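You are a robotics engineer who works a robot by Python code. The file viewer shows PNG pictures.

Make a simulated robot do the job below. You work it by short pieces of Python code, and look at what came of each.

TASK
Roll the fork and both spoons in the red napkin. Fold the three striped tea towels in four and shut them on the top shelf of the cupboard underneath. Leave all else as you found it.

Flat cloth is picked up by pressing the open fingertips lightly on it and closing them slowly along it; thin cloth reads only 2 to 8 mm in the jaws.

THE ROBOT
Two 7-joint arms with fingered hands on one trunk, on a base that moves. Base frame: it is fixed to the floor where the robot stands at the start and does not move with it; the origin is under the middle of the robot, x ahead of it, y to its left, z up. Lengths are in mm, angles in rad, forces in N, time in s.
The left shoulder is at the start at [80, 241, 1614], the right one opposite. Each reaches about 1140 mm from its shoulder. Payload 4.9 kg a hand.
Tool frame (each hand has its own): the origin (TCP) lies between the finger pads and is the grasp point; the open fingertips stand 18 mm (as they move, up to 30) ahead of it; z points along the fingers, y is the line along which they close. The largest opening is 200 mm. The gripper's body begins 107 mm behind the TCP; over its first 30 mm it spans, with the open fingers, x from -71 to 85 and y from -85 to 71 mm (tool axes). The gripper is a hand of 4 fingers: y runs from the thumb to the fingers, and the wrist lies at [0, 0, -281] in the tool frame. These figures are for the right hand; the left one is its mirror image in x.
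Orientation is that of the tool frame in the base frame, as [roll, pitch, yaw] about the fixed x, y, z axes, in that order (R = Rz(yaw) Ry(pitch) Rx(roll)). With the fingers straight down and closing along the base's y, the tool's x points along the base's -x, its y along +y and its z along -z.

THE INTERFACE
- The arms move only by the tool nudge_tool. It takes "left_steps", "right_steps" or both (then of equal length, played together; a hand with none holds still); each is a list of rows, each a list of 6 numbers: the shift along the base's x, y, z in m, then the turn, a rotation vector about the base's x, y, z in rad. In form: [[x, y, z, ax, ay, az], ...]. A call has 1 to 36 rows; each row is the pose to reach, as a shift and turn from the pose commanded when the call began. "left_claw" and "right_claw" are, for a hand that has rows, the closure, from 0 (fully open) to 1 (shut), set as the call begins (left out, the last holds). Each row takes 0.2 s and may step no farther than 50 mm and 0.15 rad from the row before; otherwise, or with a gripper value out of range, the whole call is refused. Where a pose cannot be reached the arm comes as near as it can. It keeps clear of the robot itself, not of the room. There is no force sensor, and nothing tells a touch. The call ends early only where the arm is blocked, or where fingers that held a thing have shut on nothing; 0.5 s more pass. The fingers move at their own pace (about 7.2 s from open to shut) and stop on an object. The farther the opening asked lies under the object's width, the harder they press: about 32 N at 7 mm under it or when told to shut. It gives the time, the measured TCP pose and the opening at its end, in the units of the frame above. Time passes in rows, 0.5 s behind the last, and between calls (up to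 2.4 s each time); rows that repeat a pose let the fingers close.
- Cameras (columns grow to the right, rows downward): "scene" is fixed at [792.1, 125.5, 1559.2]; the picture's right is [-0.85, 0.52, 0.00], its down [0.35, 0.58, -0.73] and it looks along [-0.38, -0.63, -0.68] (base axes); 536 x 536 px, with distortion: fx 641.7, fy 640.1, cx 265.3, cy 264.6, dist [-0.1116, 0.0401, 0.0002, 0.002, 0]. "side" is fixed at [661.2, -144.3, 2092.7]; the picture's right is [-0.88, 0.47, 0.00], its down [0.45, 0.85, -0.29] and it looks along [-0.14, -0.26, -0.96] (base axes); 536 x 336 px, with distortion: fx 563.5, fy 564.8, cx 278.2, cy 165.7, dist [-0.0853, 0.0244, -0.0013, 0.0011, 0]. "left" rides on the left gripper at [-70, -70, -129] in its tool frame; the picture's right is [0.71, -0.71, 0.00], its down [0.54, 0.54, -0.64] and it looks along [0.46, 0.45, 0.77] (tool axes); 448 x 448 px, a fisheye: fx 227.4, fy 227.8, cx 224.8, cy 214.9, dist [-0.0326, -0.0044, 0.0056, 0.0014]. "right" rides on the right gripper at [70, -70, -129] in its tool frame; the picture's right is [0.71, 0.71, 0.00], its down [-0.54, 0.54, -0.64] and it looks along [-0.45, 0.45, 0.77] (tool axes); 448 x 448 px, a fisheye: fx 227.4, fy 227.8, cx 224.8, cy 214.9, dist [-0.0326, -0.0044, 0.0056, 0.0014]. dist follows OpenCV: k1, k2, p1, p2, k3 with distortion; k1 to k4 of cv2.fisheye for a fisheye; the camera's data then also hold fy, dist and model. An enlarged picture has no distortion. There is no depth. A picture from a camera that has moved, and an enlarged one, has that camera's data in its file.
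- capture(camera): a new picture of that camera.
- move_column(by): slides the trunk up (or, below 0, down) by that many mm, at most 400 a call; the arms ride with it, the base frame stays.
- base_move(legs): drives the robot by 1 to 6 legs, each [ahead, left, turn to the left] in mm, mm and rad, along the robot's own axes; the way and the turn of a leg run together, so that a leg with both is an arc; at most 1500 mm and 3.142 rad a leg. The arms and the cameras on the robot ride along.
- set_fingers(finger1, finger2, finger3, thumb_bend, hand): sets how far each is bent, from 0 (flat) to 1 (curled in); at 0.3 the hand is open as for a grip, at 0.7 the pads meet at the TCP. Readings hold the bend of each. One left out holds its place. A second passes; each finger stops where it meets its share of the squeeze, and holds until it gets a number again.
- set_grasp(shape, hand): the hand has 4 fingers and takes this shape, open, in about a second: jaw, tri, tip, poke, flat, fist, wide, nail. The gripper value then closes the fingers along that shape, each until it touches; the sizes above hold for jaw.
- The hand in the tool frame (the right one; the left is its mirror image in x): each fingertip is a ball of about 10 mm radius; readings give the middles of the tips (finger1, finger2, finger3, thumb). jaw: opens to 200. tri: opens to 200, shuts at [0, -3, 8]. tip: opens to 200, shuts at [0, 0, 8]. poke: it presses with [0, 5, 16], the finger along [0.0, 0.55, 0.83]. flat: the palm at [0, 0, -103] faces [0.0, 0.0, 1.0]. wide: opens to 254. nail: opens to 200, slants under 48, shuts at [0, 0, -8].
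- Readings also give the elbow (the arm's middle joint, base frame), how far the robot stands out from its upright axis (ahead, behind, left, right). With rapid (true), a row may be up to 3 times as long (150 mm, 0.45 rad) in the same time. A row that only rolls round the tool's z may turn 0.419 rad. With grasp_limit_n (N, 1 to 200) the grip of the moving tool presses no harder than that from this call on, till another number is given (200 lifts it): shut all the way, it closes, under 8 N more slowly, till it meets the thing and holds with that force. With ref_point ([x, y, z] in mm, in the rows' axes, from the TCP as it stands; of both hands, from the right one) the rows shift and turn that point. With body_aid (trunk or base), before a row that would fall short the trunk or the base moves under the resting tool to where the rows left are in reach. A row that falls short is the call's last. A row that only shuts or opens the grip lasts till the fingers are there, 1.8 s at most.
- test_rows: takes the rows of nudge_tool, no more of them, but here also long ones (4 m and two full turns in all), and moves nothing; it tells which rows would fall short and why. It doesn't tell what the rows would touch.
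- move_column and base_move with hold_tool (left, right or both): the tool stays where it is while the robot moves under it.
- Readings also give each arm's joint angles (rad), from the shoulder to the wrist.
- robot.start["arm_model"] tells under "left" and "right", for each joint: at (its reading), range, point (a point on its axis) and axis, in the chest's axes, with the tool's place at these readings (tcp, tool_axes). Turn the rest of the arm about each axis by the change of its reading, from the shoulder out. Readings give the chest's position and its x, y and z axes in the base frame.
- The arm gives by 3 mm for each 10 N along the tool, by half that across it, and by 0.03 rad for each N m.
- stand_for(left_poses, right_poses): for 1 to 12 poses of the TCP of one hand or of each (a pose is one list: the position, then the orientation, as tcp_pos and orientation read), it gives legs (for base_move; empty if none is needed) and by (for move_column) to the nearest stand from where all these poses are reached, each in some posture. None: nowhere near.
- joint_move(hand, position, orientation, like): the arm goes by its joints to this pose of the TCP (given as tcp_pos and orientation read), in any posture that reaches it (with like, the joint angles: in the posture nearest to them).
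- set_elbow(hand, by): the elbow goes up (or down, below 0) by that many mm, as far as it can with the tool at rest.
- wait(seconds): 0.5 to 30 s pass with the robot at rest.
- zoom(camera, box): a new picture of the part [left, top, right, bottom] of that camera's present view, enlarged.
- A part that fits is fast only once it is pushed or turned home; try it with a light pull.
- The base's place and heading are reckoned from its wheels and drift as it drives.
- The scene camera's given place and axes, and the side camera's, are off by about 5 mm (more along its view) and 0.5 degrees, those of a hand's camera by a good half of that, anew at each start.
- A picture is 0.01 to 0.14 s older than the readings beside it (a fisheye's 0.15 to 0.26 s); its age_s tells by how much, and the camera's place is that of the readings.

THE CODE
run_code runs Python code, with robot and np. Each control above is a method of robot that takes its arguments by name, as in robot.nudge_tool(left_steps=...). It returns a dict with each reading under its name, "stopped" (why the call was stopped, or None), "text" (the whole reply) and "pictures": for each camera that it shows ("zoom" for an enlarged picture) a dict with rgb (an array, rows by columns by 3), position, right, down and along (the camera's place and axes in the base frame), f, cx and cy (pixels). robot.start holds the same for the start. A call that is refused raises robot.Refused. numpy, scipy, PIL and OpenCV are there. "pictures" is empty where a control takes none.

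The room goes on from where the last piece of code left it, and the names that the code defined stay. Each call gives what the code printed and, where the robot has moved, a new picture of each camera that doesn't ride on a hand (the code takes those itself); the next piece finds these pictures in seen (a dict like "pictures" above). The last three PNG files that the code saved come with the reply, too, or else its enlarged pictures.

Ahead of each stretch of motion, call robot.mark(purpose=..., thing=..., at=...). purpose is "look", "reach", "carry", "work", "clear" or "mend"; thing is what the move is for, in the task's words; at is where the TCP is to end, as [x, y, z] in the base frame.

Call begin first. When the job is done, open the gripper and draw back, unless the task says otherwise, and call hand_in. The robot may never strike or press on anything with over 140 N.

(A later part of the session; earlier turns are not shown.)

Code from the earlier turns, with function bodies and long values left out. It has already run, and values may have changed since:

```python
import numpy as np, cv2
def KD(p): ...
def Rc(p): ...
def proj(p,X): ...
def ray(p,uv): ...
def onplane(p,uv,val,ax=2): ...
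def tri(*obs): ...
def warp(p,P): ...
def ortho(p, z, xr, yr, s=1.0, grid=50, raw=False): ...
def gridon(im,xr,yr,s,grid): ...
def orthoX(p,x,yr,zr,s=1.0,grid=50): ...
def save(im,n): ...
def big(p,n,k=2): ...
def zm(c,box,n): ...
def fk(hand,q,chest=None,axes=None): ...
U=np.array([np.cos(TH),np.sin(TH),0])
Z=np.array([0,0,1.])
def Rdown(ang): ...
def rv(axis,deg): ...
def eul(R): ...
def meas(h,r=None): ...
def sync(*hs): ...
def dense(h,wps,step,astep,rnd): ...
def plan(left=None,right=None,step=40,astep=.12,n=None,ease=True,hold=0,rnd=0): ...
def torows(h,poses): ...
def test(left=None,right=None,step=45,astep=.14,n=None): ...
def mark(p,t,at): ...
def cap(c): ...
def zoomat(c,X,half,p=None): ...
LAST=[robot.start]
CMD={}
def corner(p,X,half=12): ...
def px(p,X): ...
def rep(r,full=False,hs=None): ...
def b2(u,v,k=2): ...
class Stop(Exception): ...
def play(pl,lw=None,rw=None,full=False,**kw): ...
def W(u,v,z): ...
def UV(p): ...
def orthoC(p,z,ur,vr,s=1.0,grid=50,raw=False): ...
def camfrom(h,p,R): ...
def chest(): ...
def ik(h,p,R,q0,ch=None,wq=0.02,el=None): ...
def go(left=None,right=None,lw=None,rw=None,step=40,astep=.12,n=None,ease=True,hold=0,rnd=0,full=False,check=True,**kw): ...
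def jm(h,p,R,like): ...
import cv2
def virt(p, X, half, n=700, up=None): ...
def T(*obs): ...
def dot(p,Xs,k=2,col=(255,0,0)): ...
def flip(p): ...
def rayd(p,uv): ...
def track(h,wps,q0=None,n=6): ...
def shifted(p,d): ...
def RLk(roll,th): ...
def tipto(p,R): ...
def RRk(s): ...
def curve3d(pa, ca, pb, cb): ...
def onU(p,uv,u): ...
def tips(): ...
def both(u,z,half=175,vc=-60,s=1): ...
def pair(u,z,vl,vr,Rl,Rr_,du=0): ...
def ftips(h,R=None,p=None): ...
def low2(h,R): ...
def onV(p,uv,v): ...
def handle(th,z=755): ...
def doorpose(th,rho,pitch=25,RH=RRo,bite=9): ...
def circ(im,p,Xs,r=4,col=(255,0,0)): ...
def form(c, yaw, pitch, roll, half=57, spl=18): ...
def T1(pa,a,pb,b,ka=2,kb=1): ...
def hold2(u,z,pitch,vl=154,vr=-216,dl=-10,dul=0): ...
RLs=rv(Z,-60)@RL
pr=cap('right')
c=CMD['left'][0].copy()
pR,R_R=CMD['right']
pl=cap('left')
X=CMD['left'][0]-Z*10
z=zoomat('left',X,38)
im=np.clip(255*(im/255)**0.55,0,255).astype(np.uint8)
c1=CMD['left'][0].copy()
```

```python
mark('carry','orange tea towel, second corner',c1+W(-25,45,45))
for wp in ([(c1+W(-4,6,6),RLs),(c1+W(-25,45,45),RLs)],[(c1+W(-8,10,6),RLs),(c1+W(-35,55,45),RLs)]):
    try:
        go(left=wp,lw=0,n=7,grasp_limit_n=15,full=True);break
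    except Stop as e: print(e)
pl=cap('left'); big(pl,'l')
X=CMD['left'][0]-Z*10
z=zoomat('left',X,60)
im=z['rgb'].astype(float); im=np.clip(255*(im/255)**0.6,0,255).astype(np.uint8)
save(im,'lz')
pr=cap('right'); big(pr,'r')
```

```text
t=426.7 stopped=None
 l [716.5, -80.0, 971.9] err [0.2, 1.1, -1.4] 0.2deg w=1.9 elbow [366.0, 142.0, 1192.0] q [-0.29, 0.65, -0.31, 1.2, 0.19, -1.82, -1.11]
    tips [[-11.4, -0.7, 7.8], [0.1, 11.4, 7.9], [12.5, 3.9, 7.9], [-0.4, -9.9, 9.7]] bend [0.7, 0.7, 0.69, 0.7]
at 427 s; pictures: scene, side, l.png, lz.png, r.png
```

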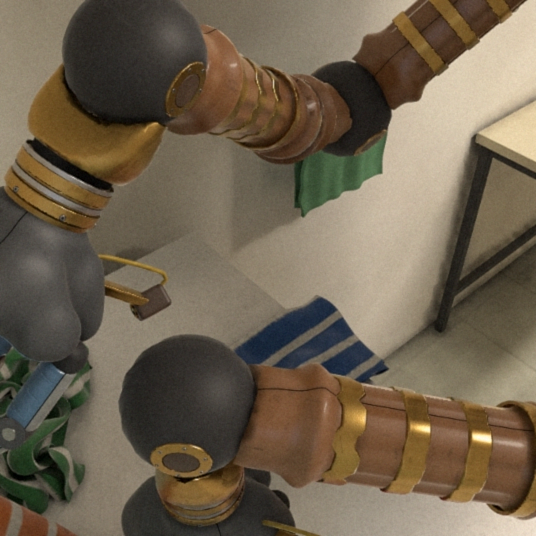

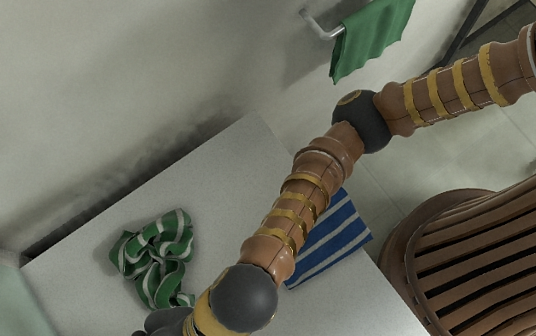

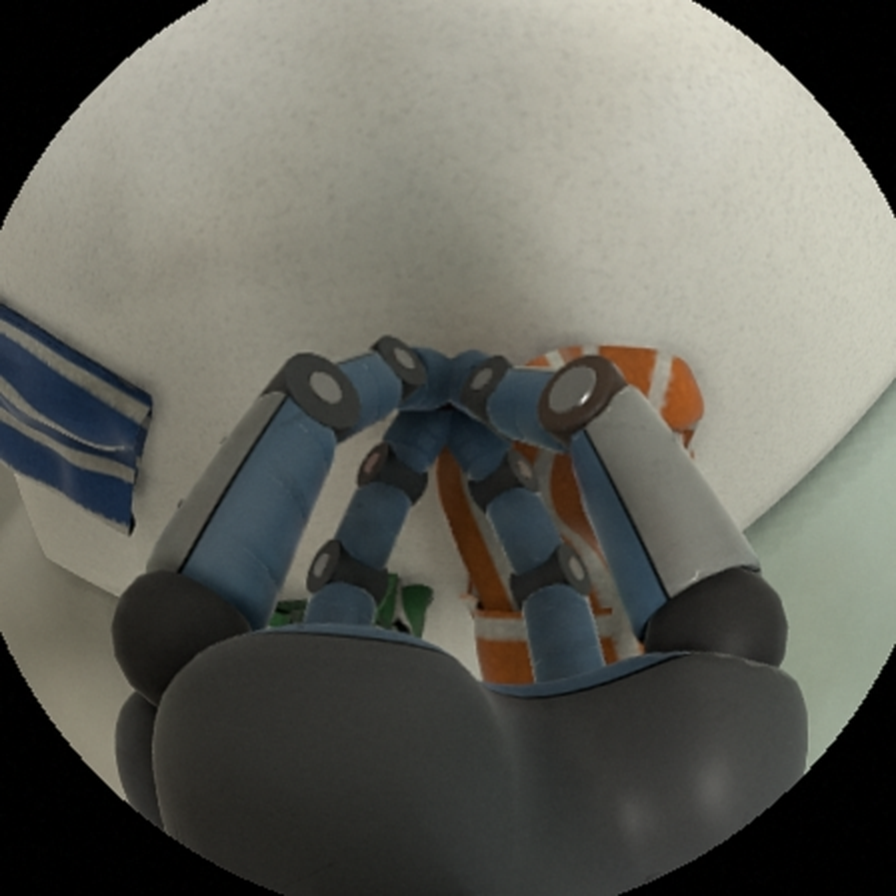

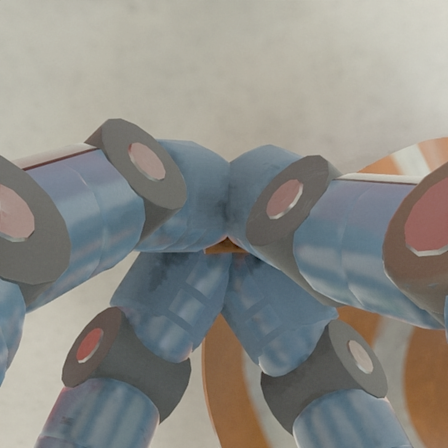

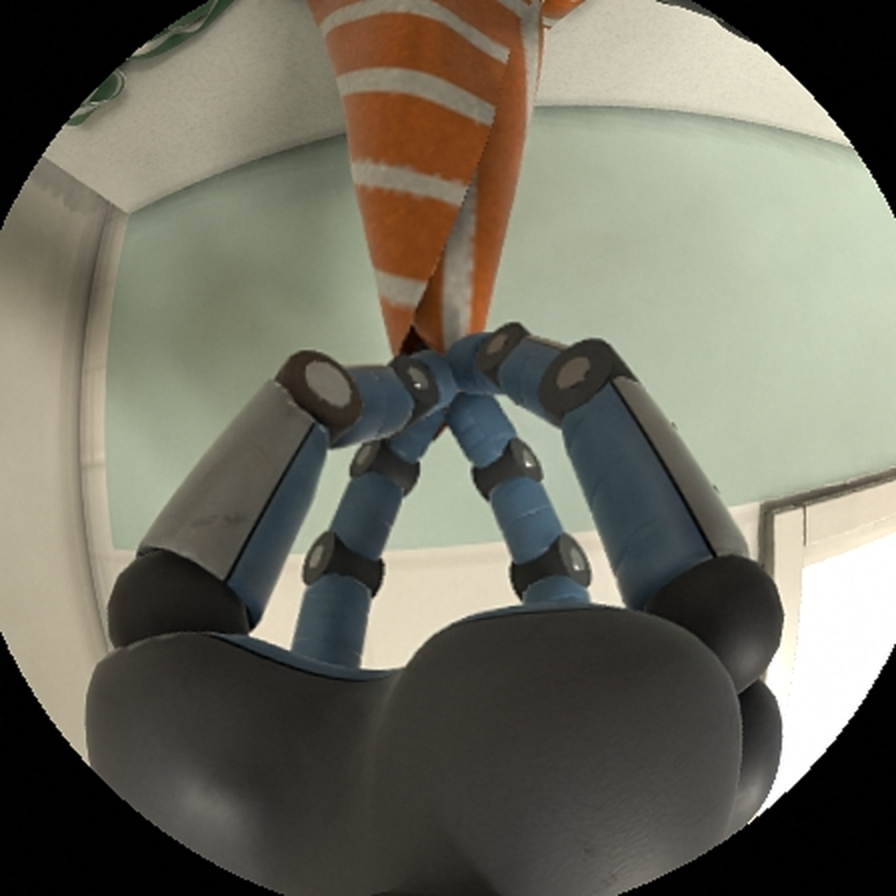

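```python
Lh,Rh=hold2(650,1135,-42,vl=145,vr=-200)
print(test(left=[Lh],right=[Rh])['text'][:300])
track('left',[Lh]);track('right',[Rh])
```

```text
every row is in reach
left fingertips at the last pose, as now bent (base frame): [[615.0, 242.0, 1122.0], [617.0, 226.0, 1121.0], [628.0, 223.0, 1131.0], [626.0, 242.0, 1130.0]]
right fingertips at the last pose, as now bent (base frame): [[662.0, -98.0, 1130.0], [677.0, -99.0, 1145.0], [678.0, -119.0, 1140.0], [664.0, -114.0, 1134.0]]
every row is in reach
left fingertips at the last pose, as now bent (base frame): [[615.0, 242.0, 1122.0], [617.0, 226.0, 1121.0], [628.0, 223.0, 1131.0], [626.0, 242.0, 1130.0]]
right fingertips at the last pose, as now bent (base frame): [[662.0, -98.0, 1130.0], [677.0, -99.0, 1145.0], [678.0, -11
left [ 643.  145. 1133.] [ 0.21 -0.02 -0.31  2.39 -0.17 -1.65 -2.19] 0.0 0.0 [ 114.  237. 1075.]
right [ 643. -200. 1143.] [ 0.78  0.24 -1.14  2.26  0.03 -1.65 -0.34] 0.0 0.0 [ 198. -299. 1094.]
at 427 s; pictures: scene, side
```

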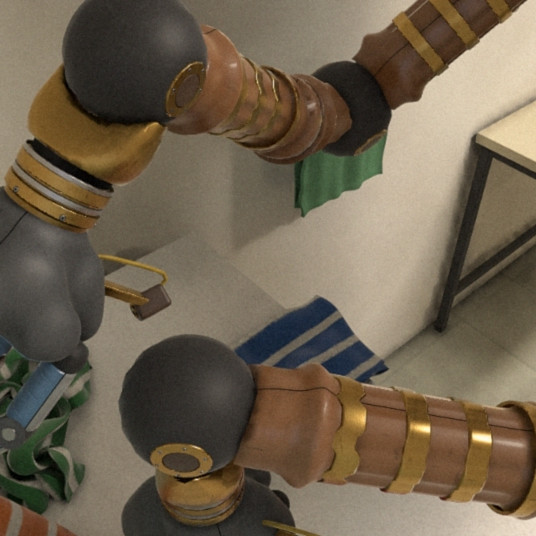

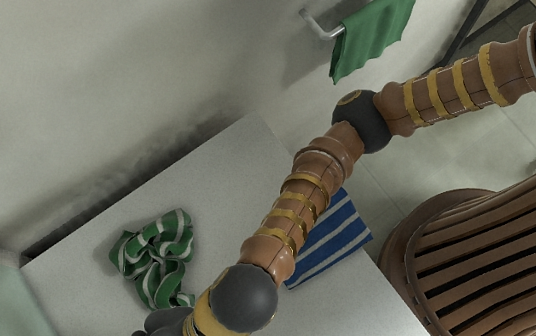

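```python
Lh,Rh=hold2(680,1150,-42,vl=143,vr=-200)
mark('carry','orange tea towel',Lh[0])
go(left=[Lh],right=[Rh],step=28,full=True)
r=robot.move_column(by=90);LAST[0]=r
for h in ('left','right'): CMD[h]=(CMD[h][0]+Z*90,CMD[h][1])
rep(r,hs=['left','right'])
pl=cap('left'); big(pl,'l');pr=cap('right'); big(pr,'r')
```

```text
t=431.2 stopped=None
 l [646.4, 236.2, 1147.3] err [0.2, 1.0, -0.9] 0.2deg w=1.9 elbow [150.0, 246.0, 1080.0] q [0.31, 0.07, -0.4, 2.34, -0.13, -1.69, -2.18]
    tips [[-10.4, -1.0, 8.1], [0.1, 11.4, 7.9], [12.5, 3.9, 7.9], [-0.4, -9.9, 9.7]] bend [0.7, 0.7, 0.69, 0.7]
 r [692.7, -104.6, 1159.1] err [-1.2, -0.2, 0.9] 0.3deg w=0.0 elbow [242.0, -330.0, 1114.0] q [0.71, 0.38, -1.11, 2.21, 0.1, -1.66, -0.24]
    tips [[14.0, -1.0, 10.5], [-0.7, 14.3, 9.1], [-13.5, -1.8, 10.5], [0.4, -7.9, 6.8]] bend [0.67, 0.68, 0.67, 0.7]
t=432.9 stopped=None
 l [646.4, 235.4, 1236.1] err [0.2, 0.2, -2.1] 0.2deg w=1.9 elbow [149.0, 246.0, 1170.0] q [0.3, 0.06, -0.4, 2.34, -0.13, -1.68, -2.18]
 r [693.8, -104.5, 1248.1] err [-0.1, -0.1, -0.1] 0.3deg w=0.0 elbow [242.0, -331.0, 1205.0] q [0.71, 0.38, -1.12, 2.2, 0.1, -1.66, -0.24]
at 433 s; pictures: scene, side, l.png, r.png
```

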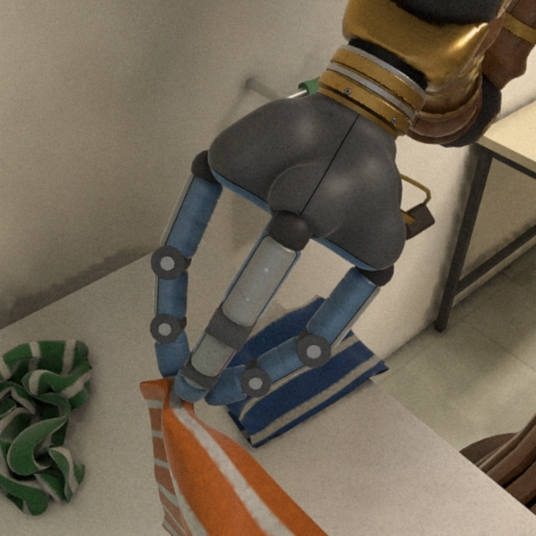

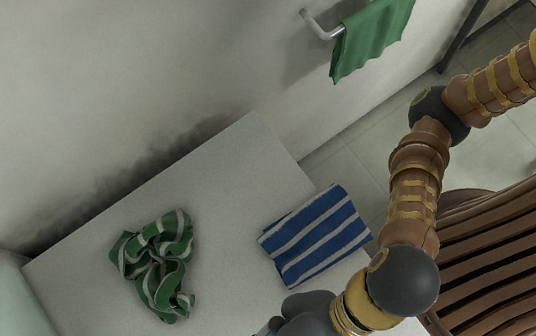

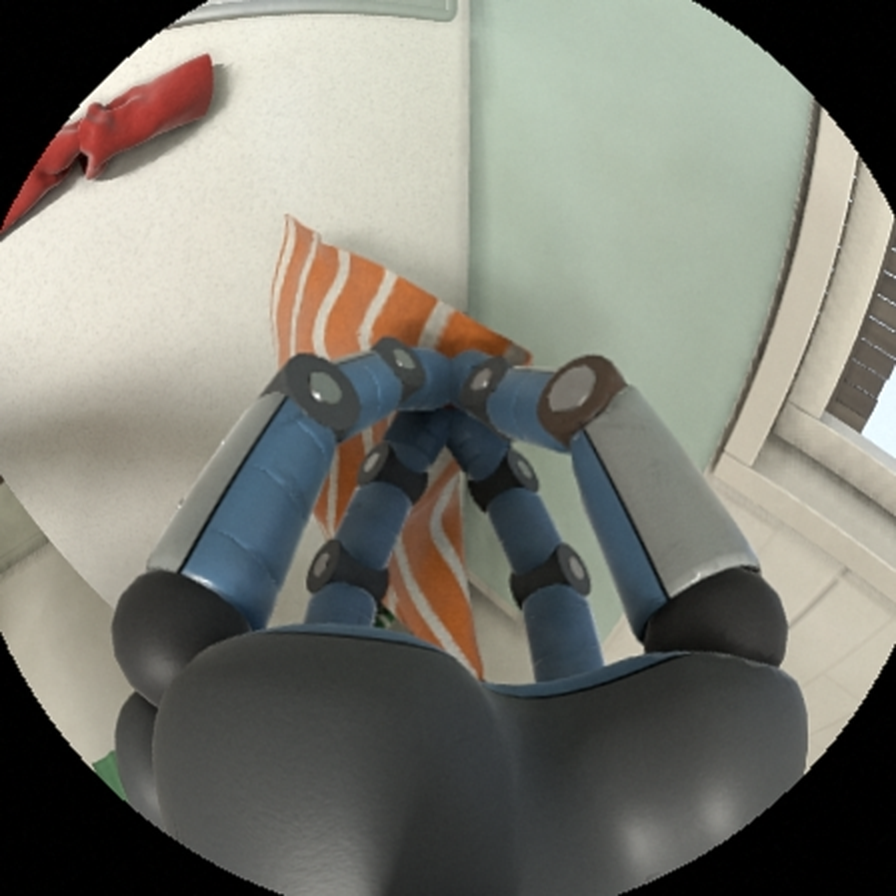

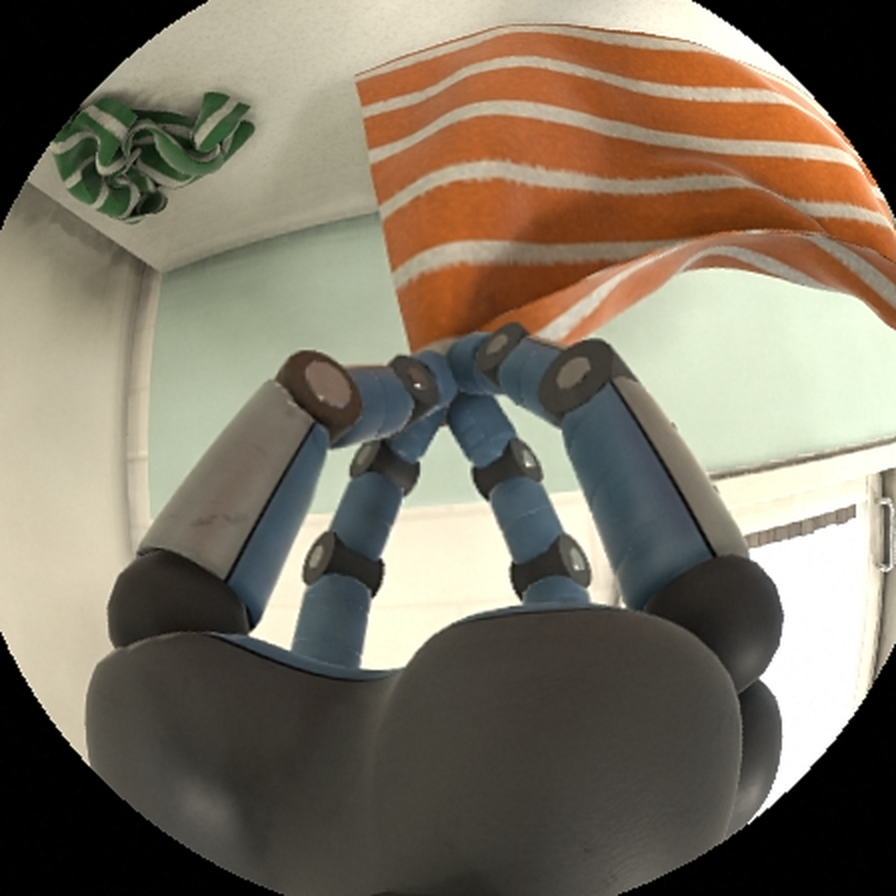

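```python
tl,tr=tips()
def gam(im,g=.7): return np.clip(255*(np.asarray(im).astype(float)/255)**g,0,255).astype(np.uint8)
zl=zoomat('left',tl,70); zr=zoomat('scene',tr,110); zr2=zoomat('right',tr,80)
save(gam(cv2.resize(zl['rgb'],None,fx=1.6,fy=1.6,interpolation=cv2.INTER_CUBIC)),'a')
save(gam(cv2.resize(zr['rgb'],None,fx=1.5,fy=1.5,interpolation=cv2.INTER_CUBIC)),'b')
save(virt(pr,(tl+tr)/2+W(0,-40,-60),230,n=900)['rgb'],'c')
```

```text
at 435 s; pictures: a.png, b.png, c.png
```

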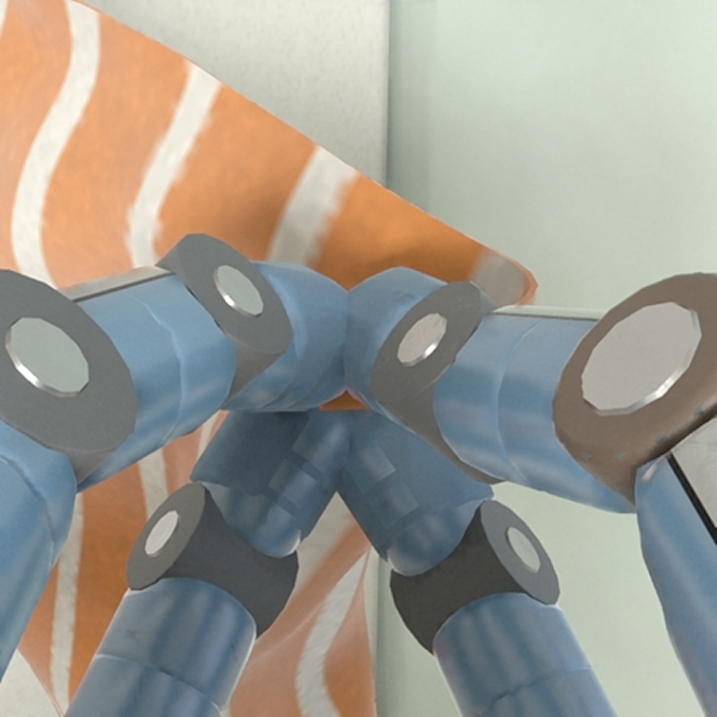

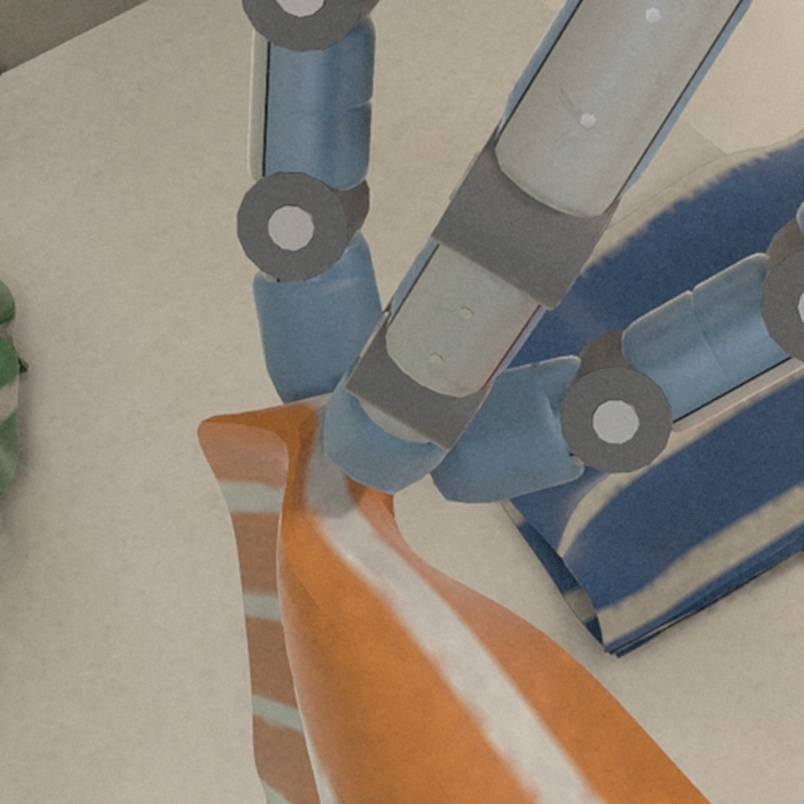

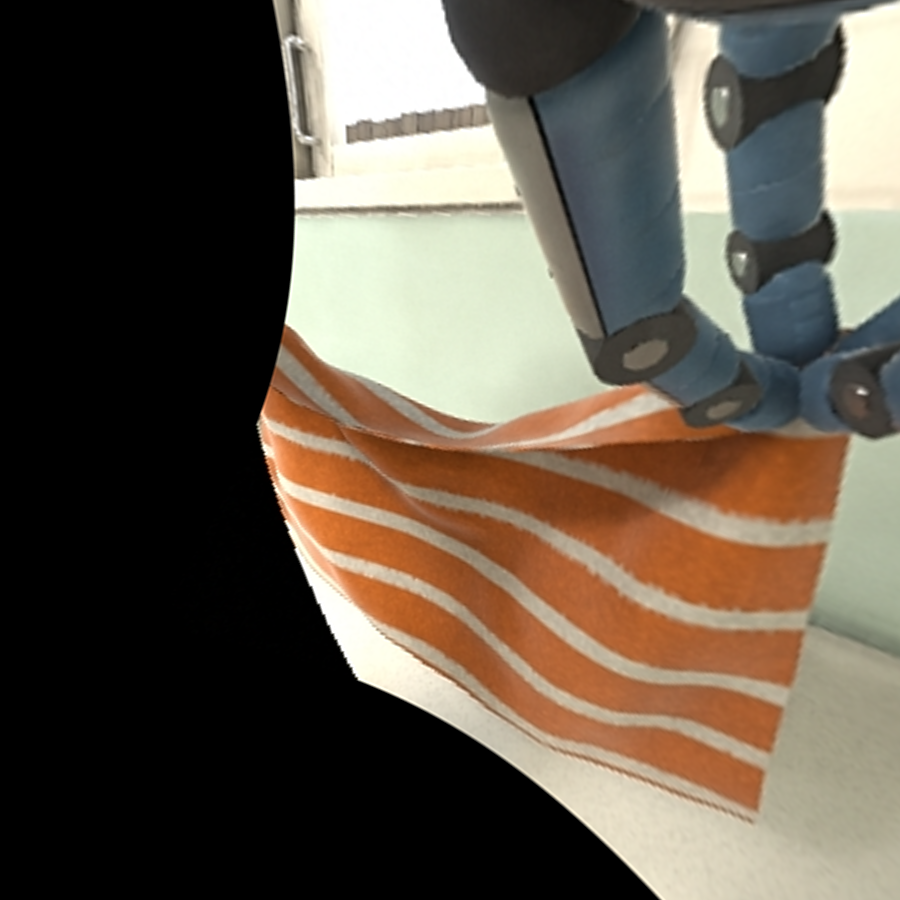

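```python
Lh,Rh=hold2(540,1215,-42,vl=153,vr=-215)
mark('carry','orange tea towel',Lh[0])
go(left=[Lh],right=[Rh],step=22,full=True)
pl=cap('left'); big(pl,'l');pr=cap('right'); big(pr,'r')
```

```text
Traceback (most recent call last):
  File "code182", line 3, in <module>
    go(left=[Lh],right=[Rh],step=22,full=True)
    ~~^^^^^^^^^^^^^^^^^^^^^^^^^^^^^^^^^^^^^^^^
  File "code85", line 22, in go
    if 'every row is in reach' not in t: raise Stop('not moved: '+t.split('\n')[0][:400])
                                         ^^^^^^^^^^^^^^^^^^^^^^^^^^^^^^^^^^^^^^^^^^^^^^^^
Stop: not moved: left hand would fall short: row 7, 8, 9 (row 7: joint 4 at its end (1 is at the shoulder); short by 8.0 mm and 0.0 rad; the last pose is in reach with the trunk moved by 50.0 mm; with body_aid the robot looks for a place from which the rows are in reach)
at 435 s; pictures: scene, side
```

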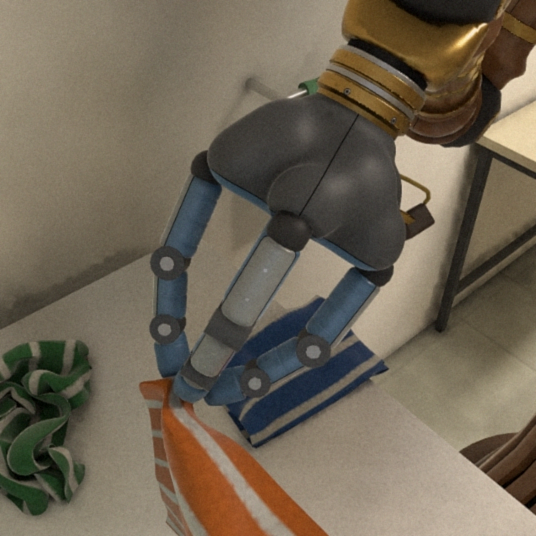

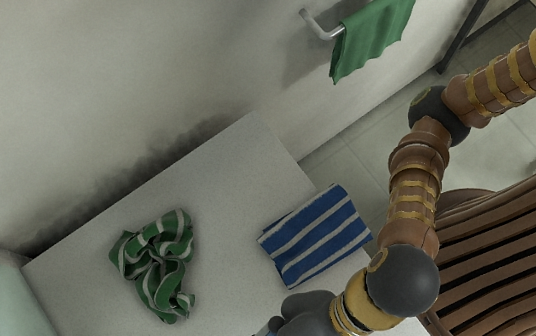

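```python
print(LAST[0]['chest position'])
for u,z,pt in [(555,1210,-42),(565,1210,-42),(545,1205,-47),(545,1205,-37),(550,1205,-50)]:
    Lh,Rh=hold2(u,z,pt,vl=153,vr=-215)
    print(u,z,pt,end=' ');t=robot.test_rows(**{h+'_steps':torows(h,v) for h,v in plan([Lh],[Rh],22,.12,None,True,0,0).items()})['text'];print(t.split('\n')[0][:200])
```

```text
[5.0, -0.1, 1613.7]
555 1210 -42 left hand would fall short: row 8 (row 8: joint 4 at its end (1 is at the shoulder); short by 5.0 mm and 0.0 rad; the last pose is in reach with the trunk moved by 50.0 mm; with body_aid the robot loo
565 1210 -42 every row is in reach
545 1205 -47 left hand would fall short: row 7, 8 (row 7: joint 4 at its end (1 is at the shoulder); short by 9.0 mm and 0.0 rad; the last pose is in reach with the trunk moved by 50.0 mm; with body_aid the robot 
545 1205 -37 left hand would fall short: row 8 (row 8: joint 4 at its end (1 is at the shoulder); short by 3.0 mm and 0.0 rad; the last pose is in reach with the trunk moved by 50.0 mm; with body_aid the robot loo
550 1205 -50 left hand would fall short: row 8 (row 8: joint 4 at its end (1 is at the shoulder); short by 7.0 mm and 0.0 rad; the last pose is in reach with the trunk moved by 50.0 mm; with body_aid the robot loo
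at 435 s; pictures: scene, side
```

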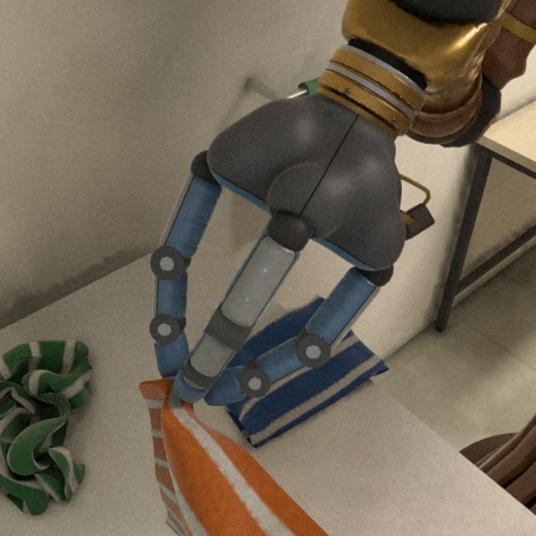

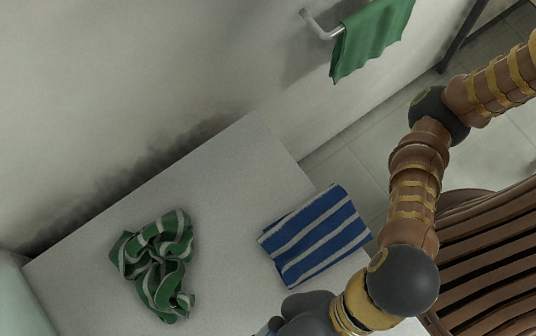

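```python
Lh,Rh=hold2(566,1210,-42,vl=153,vr=-215)
mark('carry','orange tea towel',Lh[0])
go(left=[Lh],right=[Rh],step=22,full=True)
pl=cap('left'); big(pl,'l');pr=cap('right'); big(pr,'r')
```

```text
t=437.0 stopped=None
 l [532.3, 230.1, 1206.5] err [0.4, 0.8, -1.7] 0.2deg w=1.9 elbow [8.0, 205.0, 1172.0] q [0.28, -0.26, -0.36, 2.55, -0.21, -1.57, -2.26]
    tips [[-10.4, -1.0, 8.1], [0.1, 11.4, 7.9], [12.5, 3.9, 7.9], [-0.4, -9.9, 9.7]] bend [0.7, 0.7, 0.69, 0.7]
 r [582.9, -135.6, 1218.5] err [-0.2, -0.4, 0.3] 0.3deg w=0.0 elbow [67.0, -164.0, 1172.0] q [0.92, -0.2, -1.07, 2.44, -0.13, -1.6, -0.77]
    tips [[14.0, -1.0, 10.5], [-0.7, 14.3, 9.1], [-14.0, -2.3, 10.3], [0.4, -7.9, 6.8]] bend [0.67, 0.68, 0.67, 0.7]
at 437 s; pictures: scene, side, l.png, r.png
```

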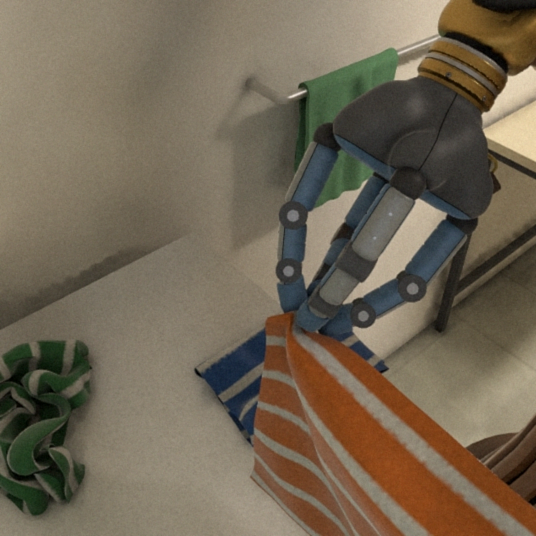

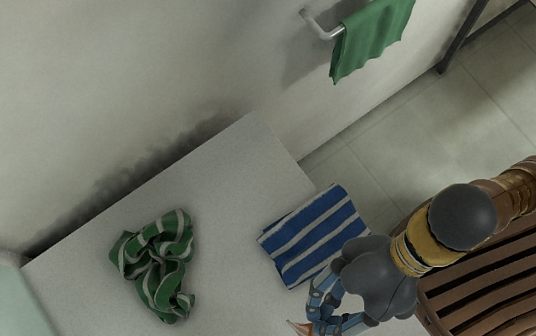

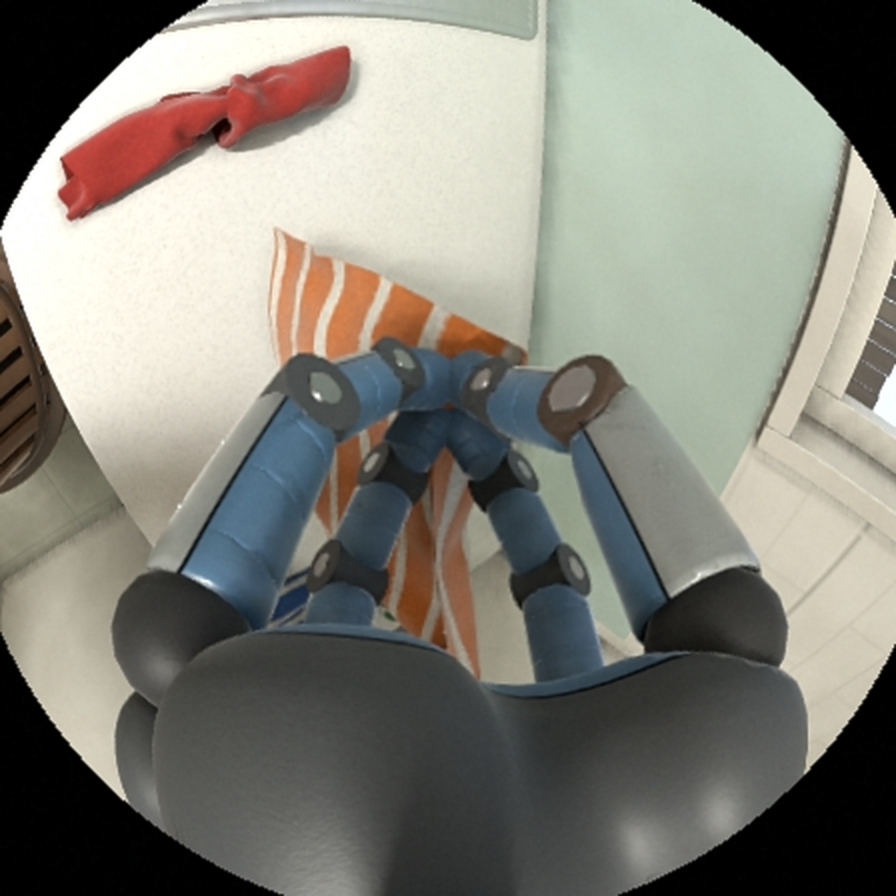

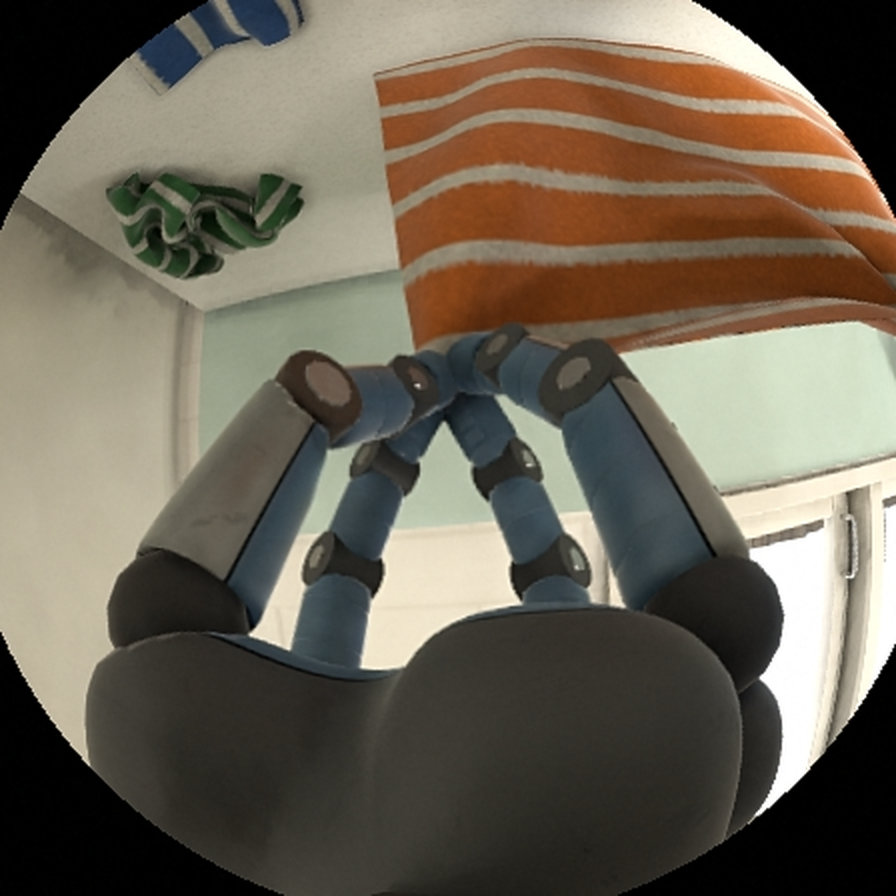

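```python
ps=cap('scene')
print('R bottom',T1(pr,(375,75),ps,(251,477)))
for zz in (920,930,940): print(zz,UV(onplane(pl,b2(276,228),zz)).round(),UV(onplane(pr,b2(375,75),zz)).round())
print('R top corner',UV(onplane(ps,(267,317),1205)).round())
save(virt(pr,(tips()[0]+tips()[1])/2+W(0,-40,-90),250,n=900)['rgb'],'c')
```

```text
R bottom (array([ 603.9, -249.4,  955.3]), [0.3, 0.3])
920 [611. 165. 920.] [ 628. -255.  920.]
930 [608. 167. 930.] [ 621. -253.  930.]
940 [604. 170. 940.] [ 614. -252.  940.]
R top corner [ 595. -236. 1205.]
at 440 s; pictures: c.png
```

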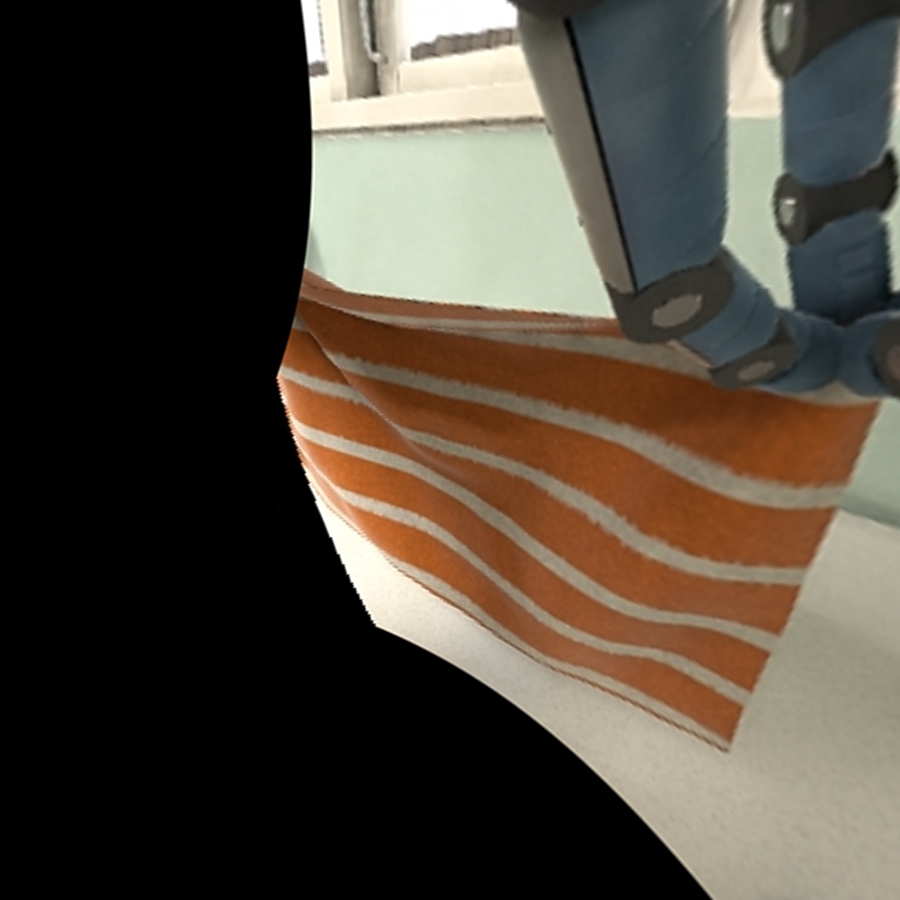

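```python
def path2(pts,vl=153,vr=-219,dl=0,dul=0):
    a=[hold2(u,z,pt,vl=vl,vr=vr,dl=dl,dul=dul) for u,z,pt in pts]
    return [x[0] for x in a],[x[1] for x in a]
def tst(Lp,Rp,step=22,rnd=0):
    pl_=plan(Lp,Rp,step,.12,None,True,0,rnd);N=len(next(iter(pl_.values())))
    idx=np.unique(np.linspace(0,N-1,min(N,36)).round().astype(int))
    return robot.test_rows(**{h+'_steps':torows(h,[pl_[h][i] for i in idx]) for h in pl_})['text'].split('\n')[0][:250]
for u0,z0 in [(545,1180),(550,1182),(556,1184)]:
    Lp,Rp=path2([(u0,z0,-42),(u0+8,1163,-42),(602,1132,-42),(677,1070,-42),(750,1010,-42)],dl=-3)
    t=tst(Lp,Rp);print(u0,z0,t)
    if 'every row' in t: break
mark('work','orange tea towel, first fold',Lp[-1][0])
go(left=Lp,right=Rp,step=22)
pl=cap('left'); big(pl,'l');pr=cap('right'); big(pr,'r');ps=cap('scene');big(ps,'s')
```

```text
545 1180 every row is in reach
t=443.7 stopped=None
 l [713.7, 255.7, 1014.0] err [-0.4, 0.8, -1.2] 0.1deg w=1.9 elbow [113.0, 238.0, 1166.0] q [0.23, -0.02, -0.25, 1.83, -0.12, -1.09, -2.18]
 r [765.0, -113.7, 1019.0] err [-0.9, -0.2, 0.8] 0.4deg w=0.2 elbow [195.0, -300.9, 1184.0] q [0.78, 0.24, -1.16, 1.68, 0.02, -1.07, -0.33]
at 444 s; pictures: scene, side, l.png, r.png, s.png
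```

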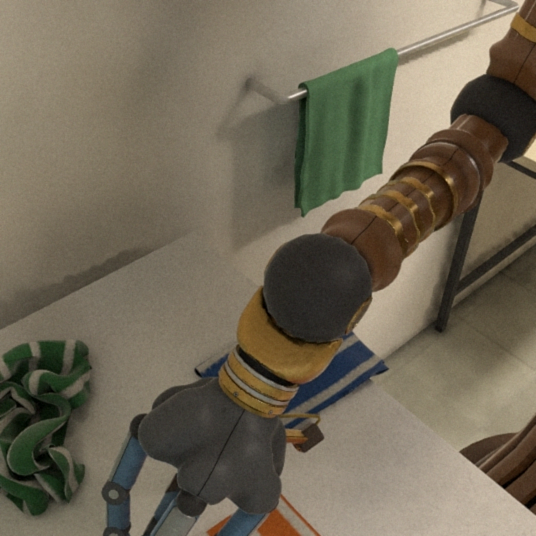

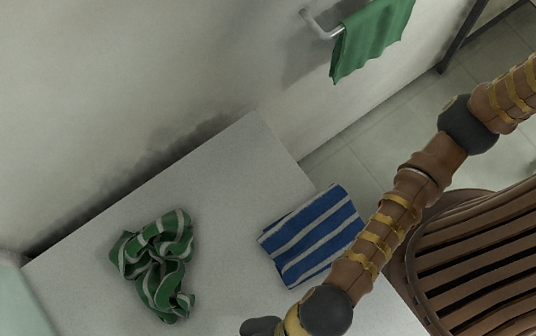

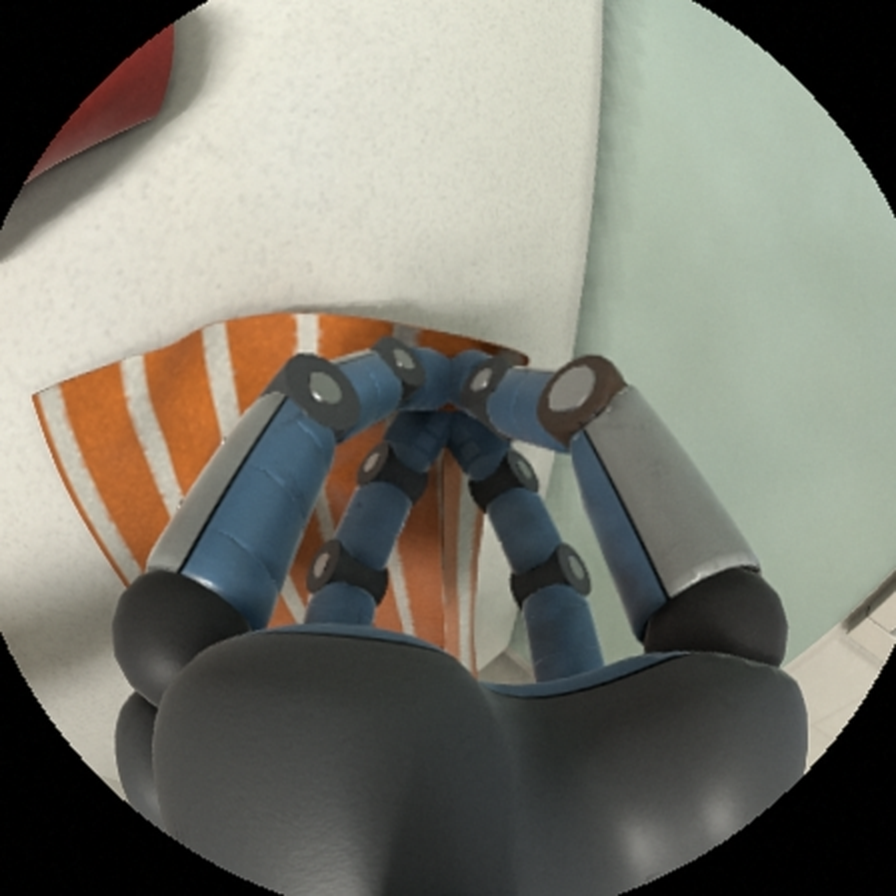

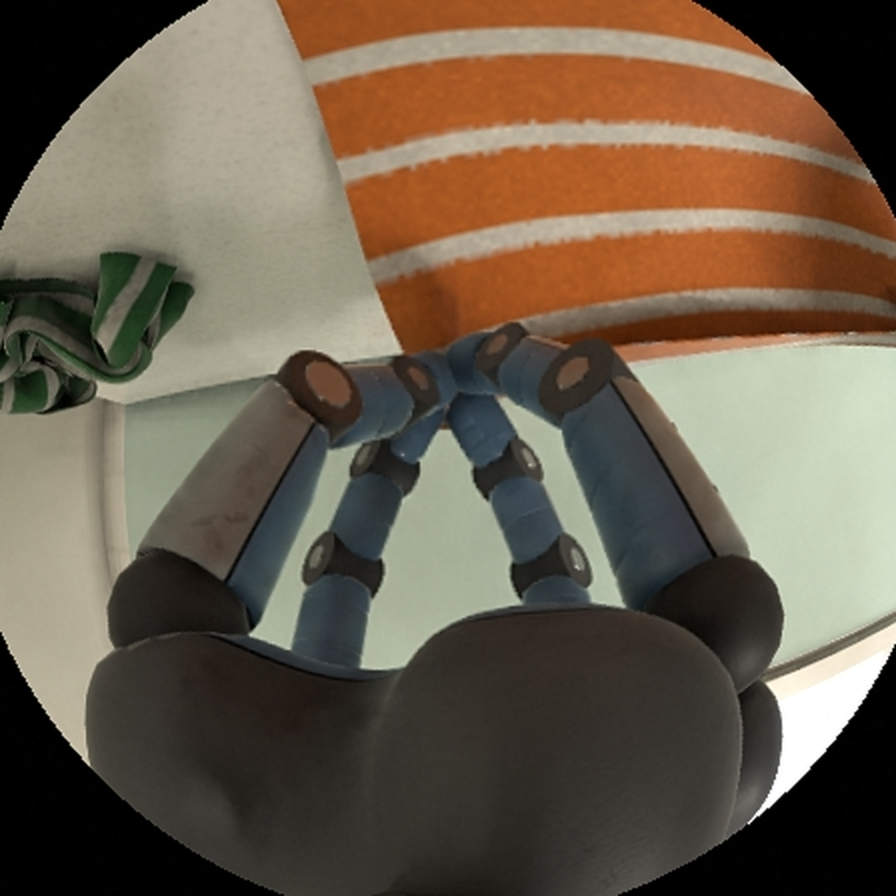

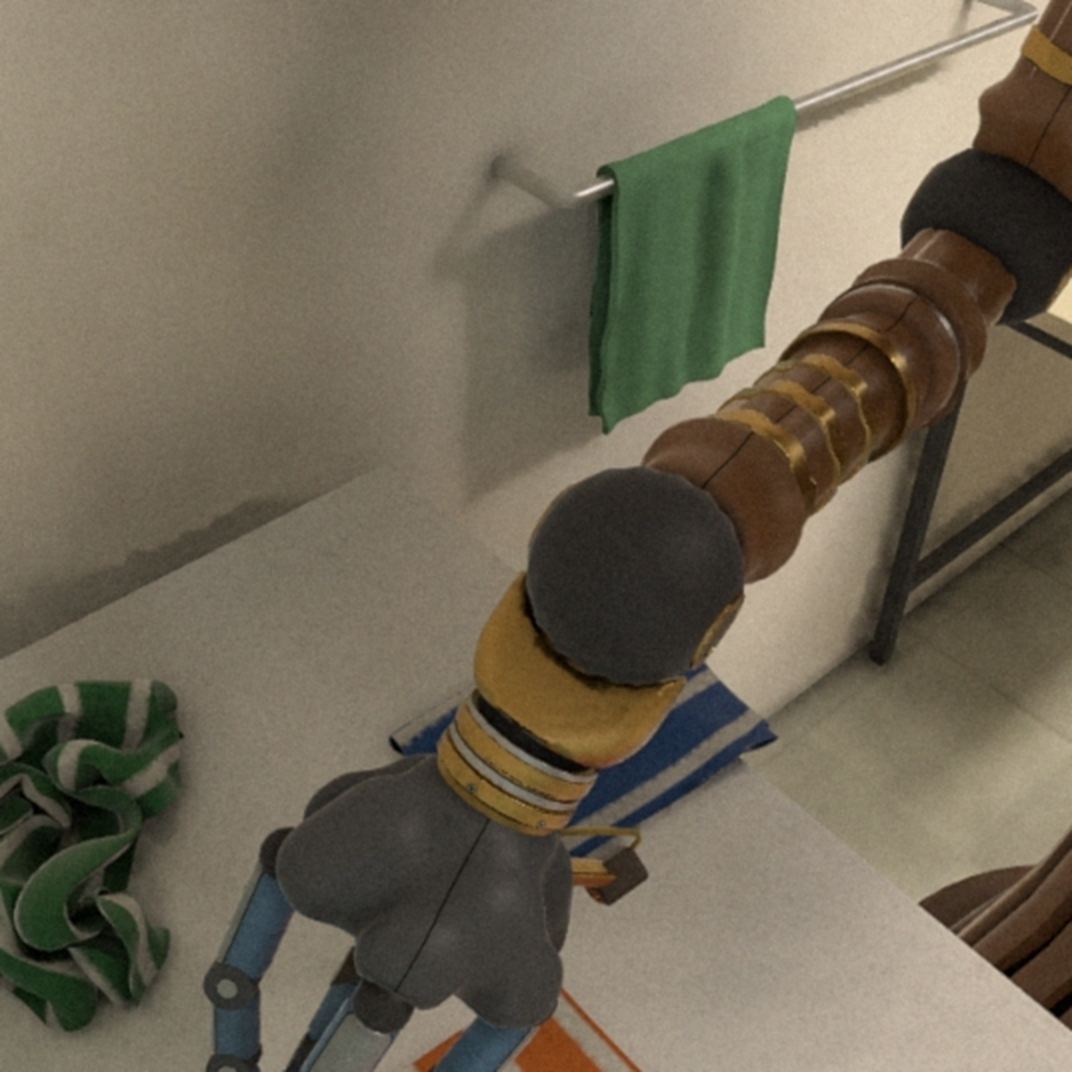

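```python
print('L corner',UV(onplane(pl,b2(33,396),912)).round(1),'hem',UV(onplane(pl,b2(125,583),912)).round(1))
print('scene hem',UV(onplane(ps,b2(563,990),912)).round(1),UV(onplane(ps,b2(638,1069),912)).round(1),UV(onplane(ps,b2(415,1065),912)).round(1))
save(orthoC(pl,912,(540,900),(-300,260),1.6),'a')
save(orthoC(pr,912,(540,900),(-420,140),1.6),'b')
RG3=pr
```

```text
L corner [596. 182. 912.] hem [579.3  56.9 912. ]
scene hem [ 577.8 -231.3  912. ] [ 576.9 -172.7  912. ] [ 664.8 -247.6  912. ]
at 444 s; pictures: a.png, b.png
```

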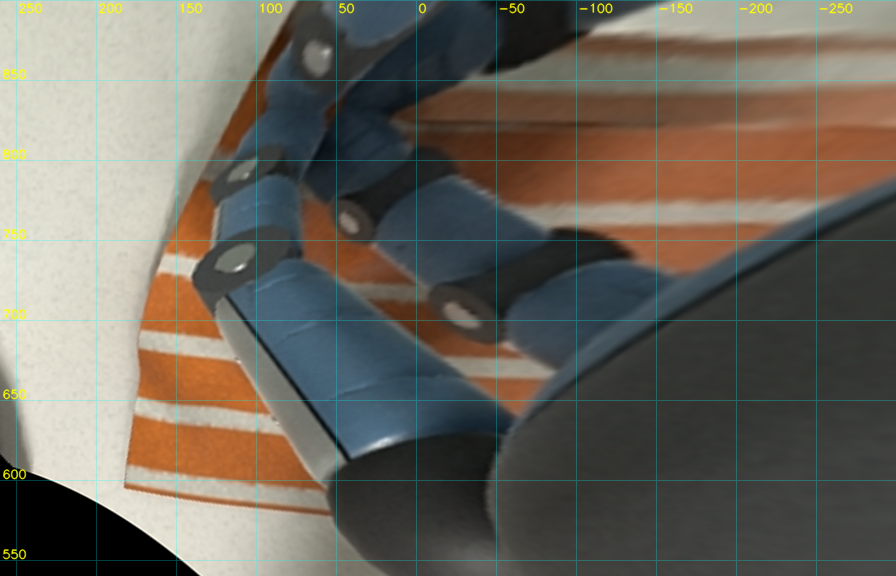

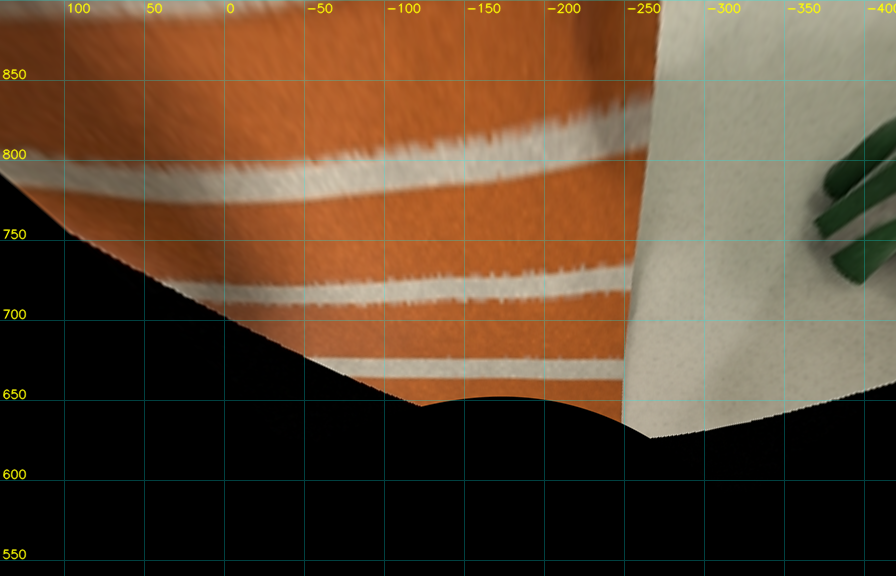

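```python
Lp,Rp=path2([(778,1020,-42),(797,1040,-42)],dl=-3)
mark('work','orange tea towel, first fold',Lp[-1][0])
go(left=Lp,right=Rp,step=14)
pl=cap('left'); big(pl,'l');pr=cap('right');ps=cap('scene')
save(orthoC(pl,912,(540,900),(-300,260),1.6),'a')
save(orthoC(ps,912,(500,860),(-420,-100),1.6),'b')
```

```text
t=445.6 stopped=None
 l [760.4, 262.4, 1043.8] err [-0.3, 1.0, -1.4] 0.2deg w=1.9 elbow [163.0, 249.0, 1173.0] q [0.22, 0.1, -0.25, 1.78, -0.1, -1.14, -2.18]
 r [812.0, -107.0, 1048.6] err [-0.4, -0.0, 0.4] 0.3deg w=0.2 elbow [256.0, -324.0, 1209.0] q [0.64, 0.4, -1.1, 1.61, 0.09, -1.1, -0.23]
at 446 s; pictures: scene, side, l.png, a.png, b.png
```

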